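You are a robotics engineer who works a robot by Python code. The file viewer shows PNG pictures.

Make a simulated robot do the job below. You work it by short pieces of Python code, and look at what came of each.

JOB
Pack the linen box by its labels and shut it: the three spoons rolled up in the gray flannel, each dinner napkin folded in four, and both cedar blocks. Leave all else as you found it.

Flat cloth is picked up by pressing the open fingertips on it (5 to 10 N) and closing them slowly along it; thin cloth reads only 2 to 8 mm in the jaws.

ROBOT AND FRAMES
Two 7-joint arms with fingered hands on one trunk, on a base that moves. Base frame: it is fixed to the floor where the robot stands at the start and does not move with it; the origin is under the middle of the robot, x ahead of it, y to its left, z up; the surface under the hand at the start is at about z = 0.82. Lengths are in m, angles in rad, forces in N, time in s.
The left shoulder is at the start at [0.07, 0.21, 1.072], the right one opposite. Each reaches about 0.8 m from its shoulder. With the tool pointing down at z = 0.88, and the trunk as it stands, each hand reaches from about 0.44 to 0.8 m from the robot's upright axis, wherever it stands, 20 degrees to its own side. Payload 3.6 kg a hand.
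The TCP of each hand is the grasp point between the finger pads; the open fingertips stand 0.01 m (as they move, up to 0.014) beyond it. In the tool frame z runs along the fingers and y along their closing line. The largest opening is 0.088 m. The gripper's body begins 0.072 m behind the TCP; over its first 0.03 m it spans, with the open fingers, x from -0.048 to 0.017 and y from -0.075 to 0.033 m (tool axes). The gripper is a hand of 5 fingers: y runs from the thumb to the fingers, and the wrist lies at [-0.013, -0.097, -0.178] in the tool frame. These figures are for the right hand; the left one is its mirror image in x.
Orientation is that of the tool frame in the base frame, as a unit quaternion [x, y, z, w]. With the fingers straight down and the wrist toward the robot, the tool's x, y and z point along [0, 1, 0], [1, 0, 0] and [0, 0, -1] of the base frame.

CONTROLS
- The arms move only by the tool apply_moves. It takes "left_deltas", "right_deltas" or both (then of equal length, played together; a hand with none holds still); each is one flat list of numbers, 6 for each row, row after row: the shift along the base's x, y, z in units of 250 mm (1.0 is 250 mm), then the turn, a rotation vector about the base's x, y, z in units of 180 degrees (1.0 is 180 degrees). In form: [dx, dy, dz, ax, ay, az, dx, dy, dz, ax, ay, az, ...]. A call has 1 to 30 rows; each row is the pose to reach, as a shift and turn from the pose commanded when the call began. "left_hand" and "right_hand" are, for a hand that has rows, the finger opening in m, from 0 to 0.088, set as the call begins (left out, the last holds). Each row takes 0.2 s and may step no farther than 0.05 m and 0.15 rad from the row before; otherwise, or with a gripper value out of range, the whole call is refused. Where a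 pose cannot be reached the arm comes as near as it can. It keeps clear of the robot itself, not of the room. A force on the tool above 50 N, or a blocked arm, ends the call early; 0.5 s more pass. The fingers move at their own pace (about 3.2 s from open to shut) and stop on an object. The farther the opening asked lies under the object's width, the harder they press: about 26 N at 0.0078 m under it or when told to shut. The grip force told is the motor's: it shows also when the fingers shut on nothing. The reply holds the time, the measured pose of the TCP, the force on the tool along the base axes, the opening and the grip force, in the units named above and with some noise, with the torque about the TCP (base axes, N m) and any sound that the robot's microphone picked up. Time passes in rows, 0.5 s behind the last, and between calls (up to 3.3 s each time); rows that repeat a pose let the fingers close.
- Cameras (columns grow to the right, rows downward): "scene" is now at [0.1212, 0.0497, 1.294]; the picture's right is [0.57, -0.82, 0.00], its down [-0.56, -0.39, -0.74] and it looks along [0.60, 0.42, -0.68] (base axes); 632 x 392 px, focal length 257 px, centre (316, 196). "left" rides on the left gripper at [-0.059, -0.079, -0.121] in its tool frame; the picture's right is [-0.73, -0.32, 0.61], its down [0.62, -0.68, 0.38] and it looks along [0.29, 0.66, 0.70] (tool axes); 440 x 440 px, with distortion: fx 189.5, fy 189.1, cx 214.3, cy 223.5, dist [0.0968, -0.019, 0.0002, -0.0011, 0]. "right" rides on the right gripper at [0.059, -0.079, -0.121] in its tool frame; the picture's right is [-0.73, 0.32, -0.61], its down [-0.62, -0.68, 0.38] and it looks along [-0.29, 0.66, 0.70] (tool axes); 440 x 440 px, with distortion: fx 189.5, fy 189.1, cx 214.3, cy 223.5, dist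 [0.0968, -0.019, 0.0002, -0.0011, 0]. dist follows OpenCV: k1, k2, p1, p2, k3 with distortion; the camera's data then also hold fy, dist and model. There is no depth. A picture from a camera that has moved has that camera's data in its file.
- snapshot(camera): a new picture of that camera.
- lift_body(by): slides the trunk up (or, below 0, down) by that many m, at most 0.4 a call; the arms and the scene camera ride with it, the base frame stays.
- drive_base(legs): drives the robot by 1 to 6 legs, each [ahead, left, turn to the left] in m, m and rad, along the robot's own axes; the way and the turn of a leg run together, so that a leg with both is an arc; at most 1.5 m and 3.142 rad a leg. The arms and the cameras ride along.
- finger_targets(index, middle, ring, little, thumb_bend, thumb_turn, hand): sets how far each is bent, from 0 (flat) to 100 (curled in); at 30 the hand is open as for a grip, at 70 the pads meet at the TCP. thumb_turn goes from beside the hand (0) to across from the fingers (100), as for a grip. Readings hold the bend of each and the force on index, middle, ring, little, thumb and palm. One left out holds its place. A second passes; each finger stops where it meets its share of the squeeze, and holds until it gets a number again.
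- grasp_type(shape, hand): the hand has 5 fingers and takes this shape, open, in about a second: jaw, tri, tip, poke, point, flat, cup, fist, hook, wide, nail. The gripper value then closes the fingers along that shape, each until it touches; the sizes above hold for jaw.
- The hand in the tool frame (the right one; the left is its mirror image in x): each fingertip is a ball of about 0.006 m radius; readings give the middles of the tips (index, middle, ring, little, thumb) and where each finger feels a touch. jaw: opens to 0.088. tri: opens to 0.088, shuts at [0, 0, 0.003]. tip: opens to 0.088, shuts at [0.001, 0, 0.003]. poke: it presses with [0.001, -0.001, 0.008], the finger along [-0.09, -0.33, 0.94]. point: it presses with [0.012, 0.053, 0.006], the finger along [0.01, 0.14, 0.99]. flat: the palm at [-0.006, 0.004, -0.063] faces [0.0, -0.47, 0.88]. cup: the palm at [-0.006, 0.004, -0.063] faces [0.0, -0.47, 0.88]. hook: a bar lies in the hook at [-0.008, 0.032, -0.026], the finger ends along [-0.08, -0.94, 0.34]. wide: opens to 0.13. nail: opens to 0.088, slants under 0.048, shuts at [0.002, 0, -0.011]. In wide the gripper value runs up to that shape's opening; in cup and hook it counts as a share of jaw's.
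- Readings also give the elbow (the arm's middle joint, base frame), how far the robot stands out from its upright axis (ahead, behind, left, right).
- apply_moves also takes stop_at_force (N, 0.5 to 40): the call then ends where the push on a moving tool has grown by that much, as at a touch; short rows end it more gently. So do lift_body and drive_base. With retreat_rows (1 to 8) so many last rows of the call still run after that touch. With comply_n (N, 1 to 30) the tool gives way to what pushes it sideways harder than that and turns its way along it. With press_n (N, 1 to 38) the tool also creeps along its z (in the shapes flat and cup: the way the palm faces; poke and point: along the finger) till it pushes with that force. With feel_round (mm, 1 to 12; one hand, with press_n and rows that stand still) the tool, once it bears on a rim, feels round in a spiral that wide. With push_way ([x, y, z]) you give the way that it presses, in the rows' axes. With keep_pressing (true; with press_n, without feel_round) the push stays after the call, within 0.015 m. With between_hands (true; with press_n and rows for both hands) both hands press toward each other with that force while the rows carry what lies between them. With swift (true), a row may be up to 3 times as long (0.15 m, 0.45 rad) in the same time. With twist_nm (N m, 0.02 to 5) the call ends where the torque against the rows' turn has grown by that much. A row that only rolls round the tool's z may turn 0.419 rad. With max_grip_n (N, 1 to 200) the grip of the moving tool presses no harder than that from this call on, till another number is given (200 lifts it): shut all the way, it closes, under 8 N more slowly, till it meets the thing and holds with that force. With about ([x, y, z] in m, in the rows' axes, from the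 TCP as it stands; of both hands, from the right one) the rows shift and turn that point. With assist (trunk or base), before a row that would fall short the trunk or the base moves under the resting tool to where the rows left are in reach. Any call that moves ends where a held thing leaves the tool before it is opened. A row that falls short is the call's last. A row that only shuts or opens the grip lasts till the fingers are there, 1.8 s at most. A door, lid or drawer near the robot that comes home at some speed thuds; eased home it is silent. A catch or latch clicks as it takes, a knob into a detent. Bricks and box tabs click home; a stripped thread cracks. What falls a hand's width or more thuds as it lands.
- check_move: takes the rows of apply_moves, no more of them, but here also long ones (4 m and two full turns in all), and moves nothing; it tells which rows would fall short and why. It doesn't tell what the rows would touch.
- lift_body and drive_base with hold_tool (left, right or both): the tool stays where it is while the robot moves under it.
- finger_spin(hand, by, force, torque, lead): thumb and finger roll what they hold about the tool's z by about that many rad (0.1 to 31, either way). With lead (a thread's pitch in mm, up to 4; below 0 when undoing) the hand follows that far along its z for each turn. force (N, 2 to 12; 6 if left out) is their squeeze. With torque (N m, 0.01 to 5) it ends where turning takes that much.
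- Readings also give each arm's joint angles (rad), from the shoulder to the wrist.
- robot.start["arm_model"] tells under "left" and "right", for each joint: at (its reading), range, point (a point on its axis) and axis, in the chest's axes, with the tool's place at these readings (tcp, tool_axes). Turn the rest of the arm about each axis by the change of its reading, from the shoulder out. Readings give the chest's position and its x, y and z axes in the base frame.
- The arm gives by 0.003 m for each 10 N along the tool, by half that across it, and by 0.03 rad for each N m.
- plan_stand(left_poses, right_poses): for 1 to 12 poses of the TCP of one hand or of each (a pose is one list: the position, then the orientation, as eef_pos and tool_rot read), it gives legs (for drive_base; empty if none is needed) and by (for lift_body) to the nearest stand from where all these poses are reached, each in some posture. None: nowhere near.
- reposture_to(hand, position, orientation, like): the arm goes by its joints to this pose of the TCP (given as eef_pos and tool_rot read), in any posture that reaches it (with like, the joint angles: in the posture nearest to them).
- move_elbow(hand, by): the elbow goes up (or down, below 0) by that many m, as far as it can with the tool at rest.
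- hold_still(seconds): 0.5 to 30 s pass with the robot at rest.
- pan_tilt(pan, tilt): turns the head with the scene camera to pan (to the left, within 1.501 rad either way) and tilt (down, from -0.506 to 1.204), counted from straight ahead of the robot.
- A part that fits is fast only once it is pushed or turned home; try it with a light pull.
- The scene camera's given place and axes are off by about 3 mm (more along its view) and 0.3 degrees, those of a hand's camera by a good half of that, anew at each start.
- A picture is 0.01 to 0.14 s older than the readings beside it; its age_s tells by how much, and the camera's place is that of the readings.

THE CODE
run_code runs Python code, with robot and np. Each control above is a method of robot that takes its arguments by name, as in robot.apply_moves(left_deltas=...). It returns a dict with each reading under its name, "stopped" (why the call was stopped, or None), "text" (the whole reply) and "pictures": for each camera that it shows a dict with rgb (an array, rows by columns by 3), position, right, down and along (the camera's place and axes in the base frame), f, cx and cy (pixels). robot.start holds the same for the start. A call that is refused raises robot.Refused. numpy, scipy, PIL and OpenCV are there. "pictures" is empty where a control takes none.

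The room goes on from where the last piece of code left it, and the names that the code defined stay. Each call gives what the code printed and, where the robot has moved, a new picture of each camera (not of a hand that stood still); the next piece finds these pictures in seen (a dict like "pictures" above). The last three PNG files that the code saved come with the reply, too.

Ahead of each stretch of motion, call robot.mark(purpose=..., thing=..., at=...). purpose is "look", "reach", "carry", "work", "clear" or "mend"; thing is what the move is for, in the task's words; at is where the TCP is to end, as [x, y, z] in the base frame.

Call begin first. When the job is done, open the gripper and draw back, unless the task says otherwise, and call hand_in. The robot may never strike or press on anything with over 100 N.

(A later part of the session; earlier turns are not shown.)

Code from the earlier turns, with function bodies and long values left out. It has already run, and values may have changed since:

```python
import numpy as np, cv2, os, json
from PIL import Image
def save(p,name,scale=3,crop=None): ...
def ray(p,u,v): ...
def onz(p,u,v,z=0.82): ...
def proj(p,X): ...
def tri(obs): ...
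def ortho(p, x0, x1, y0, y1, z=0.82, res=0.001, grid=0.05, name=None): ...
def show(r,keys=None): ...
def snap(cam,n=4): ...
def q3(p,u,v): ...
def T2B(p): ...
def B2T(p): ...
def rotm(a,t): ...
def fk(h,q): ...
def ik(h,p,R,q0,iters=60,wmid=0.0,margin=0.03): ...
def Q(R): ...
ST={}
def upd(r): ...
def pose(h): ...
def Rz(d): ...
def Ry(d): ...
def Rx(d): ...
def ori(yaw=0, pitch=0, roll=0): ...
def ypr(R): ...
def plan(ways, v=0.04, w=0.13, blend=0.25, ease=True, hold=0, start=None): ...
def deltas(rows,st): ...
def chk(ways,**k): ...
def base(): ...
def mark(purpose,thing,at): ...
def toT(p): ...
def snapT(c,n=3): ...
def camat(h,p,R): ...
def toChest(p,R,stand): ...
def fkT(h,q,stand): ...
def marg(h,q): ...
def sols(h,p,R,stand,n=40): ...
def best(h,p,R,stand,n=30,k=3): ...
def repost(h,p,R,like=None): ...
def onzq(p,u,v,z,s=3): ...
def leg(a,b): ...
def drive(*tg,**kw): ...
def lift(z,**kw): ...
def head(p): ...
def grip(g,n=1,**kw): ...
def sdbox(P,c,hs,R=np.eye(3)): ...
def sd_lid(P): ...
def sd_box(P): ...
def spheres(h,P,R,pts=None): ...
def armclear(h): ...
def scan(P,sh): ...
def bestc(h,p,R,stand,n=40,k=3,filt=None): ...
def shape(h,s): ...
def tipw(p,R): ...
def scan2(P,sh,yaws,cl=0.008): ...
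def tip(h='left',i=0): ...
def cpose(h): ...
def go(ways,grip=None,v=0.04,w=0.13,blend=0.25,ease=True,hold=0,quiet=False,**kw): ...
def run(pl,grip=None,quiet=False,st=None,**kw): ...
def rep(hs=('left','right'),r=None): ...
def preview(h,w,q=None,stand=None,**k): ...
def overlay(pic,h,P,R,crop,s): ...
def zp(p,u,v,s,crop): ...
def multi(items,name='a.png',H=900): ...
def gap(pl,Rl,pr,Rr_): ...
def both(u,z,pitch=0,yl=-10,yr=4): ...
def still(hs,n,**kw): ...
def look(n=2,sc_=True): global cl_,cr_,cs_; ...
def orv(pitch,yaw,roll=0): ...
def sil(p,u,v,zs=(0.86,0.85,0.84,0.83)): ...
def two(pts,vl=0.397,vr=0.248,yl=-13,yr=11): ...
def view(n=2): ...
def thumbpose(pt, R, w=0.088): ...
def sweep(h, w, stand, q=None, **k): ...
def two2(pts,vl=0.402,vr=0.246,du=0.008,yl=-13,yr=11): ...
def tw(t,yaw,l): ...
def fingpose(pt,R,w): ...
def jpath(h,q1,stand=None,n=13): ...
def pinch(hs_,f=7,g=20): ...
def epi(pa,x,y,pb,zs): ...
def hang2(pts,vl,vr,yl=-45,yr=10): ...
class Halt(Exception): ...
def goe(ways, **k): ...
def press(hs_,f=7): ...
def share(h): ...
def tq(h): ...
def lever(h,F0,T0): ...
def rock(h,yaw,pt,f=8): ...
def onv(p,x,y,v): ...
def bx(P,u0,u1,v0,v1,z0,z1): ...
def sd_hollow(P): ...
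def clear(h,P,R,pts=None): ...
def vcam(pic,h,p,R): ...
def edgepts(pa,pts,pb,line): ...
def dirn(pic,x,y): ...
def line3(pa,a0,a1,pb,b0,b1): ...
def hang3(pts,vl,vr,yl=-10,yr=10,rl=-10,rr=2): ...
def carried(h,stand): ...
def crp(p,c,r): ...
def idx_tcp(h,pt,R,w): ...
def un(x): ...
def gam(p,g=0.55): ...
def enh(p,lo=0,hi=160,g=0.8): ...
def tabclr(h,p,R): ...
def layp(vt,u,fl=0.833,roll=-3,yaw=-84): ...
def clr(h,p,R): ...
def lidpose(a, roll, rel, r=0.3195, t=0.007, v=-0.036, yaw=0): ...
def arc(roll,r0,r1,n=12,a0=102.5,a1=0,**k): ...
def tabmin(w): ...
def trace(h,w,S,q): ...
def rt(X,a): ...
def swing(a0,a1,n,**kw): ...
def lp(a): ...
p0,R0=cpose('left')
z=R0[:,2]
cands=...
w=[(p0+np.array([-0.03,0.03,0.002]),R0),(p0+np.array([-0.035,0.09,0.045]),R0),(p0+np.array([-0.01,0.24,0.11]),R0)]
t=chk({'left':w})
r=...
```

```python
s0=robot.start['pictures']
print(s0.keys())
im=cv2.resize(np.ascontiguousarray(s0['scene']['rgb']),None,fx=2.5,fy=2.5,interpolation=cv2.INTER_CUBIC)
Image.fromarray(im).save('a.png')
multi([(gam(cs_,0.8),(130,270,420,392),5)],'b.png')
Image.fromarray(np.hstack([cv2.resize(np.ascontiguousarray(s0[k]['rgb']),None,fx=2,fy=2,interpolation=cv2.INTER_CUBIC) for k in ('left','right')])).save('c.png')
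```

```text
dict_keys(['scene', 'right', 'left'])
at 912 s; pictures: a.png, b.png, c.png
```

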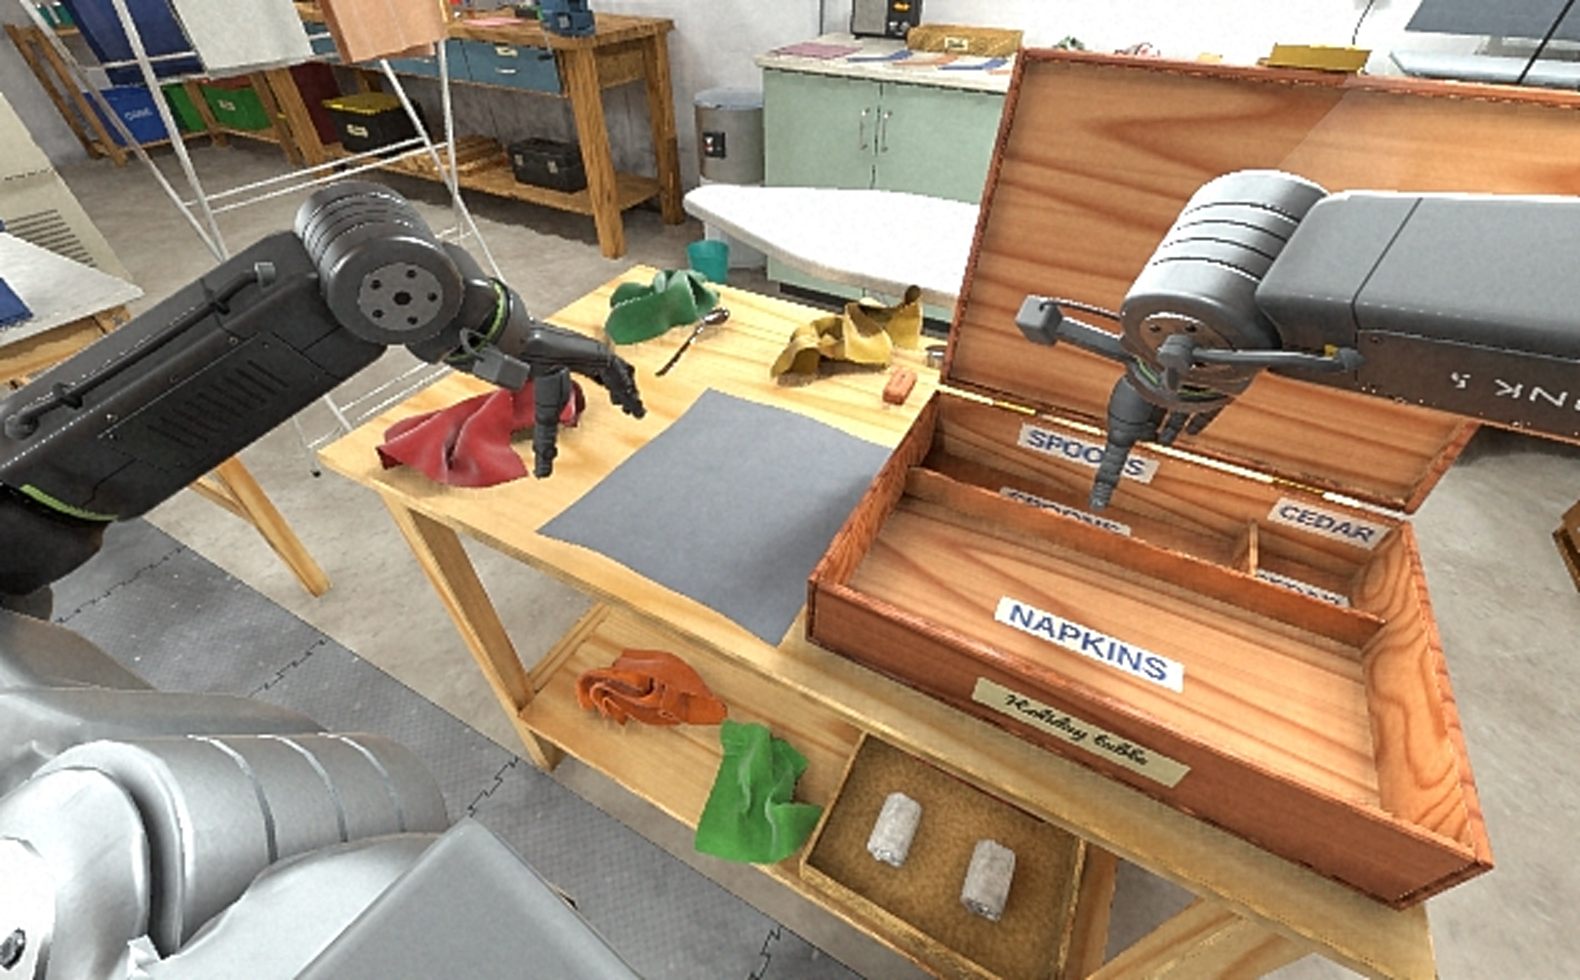

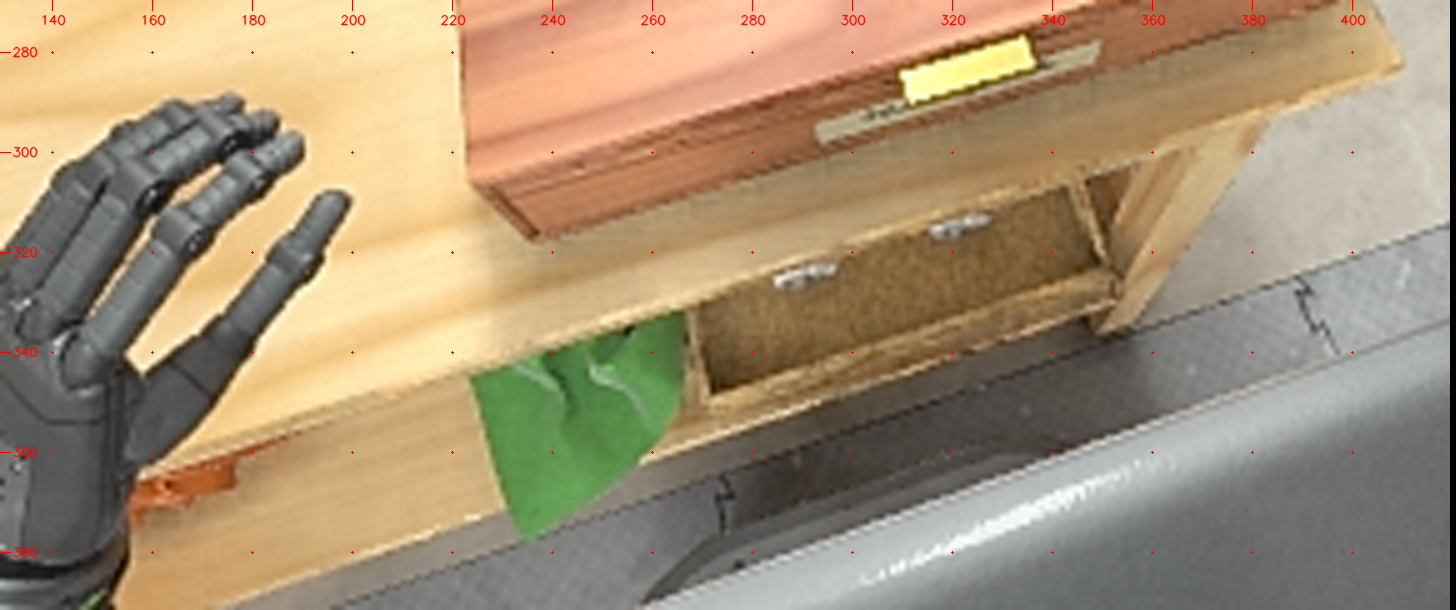

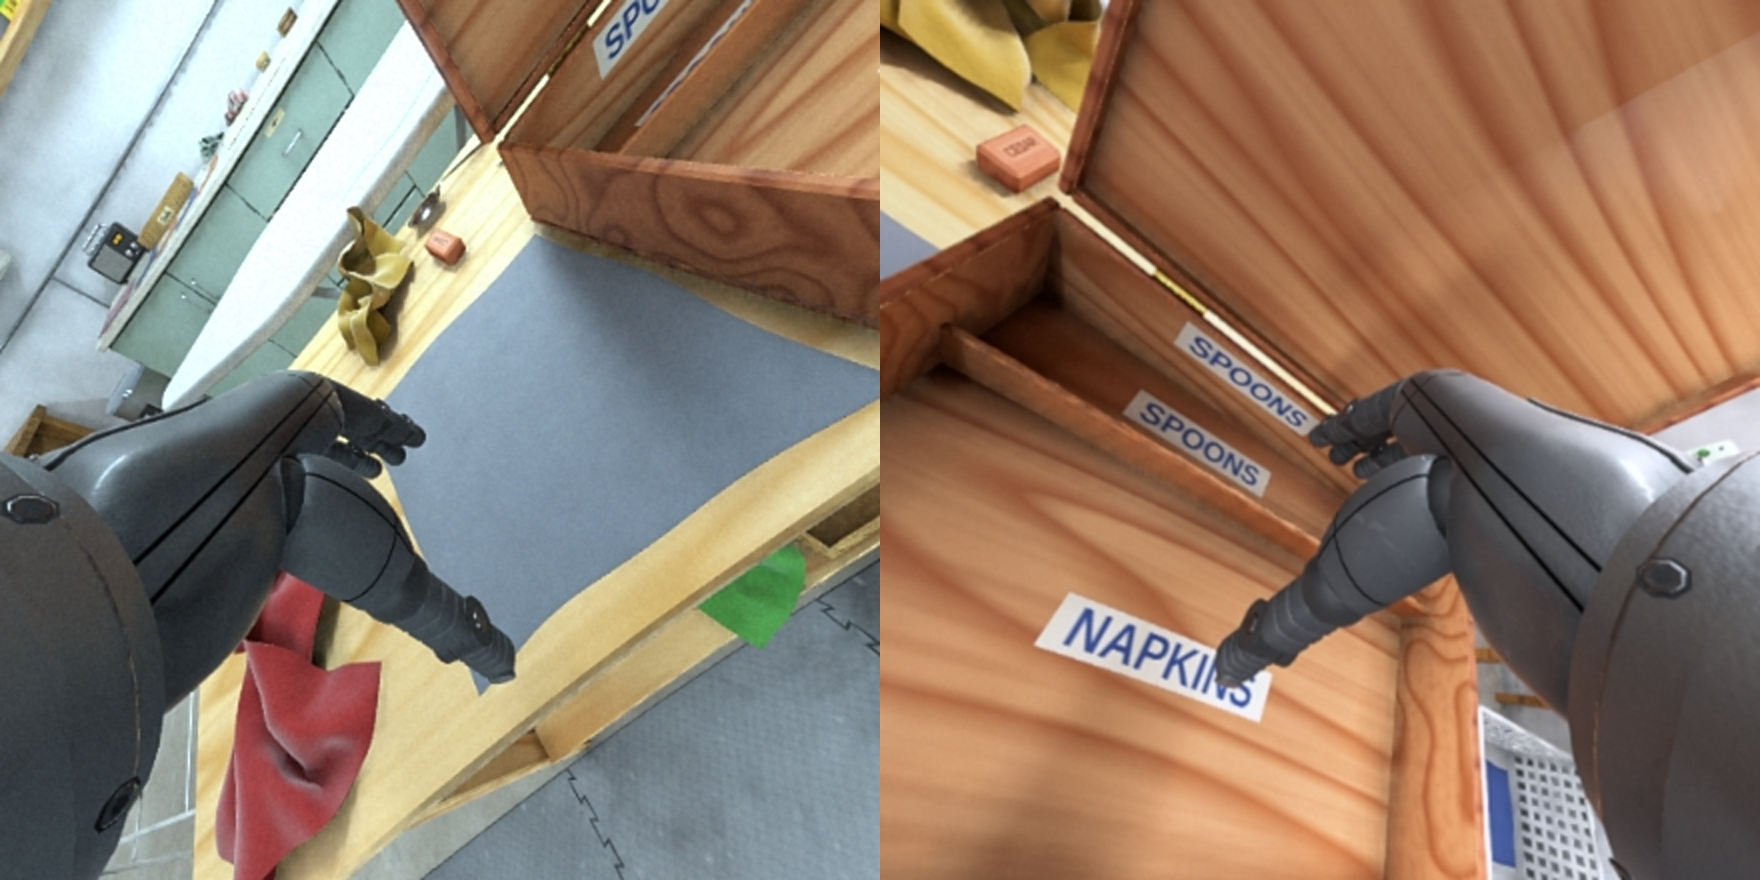

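Request:
hand_in()

```text
Handed in.
```

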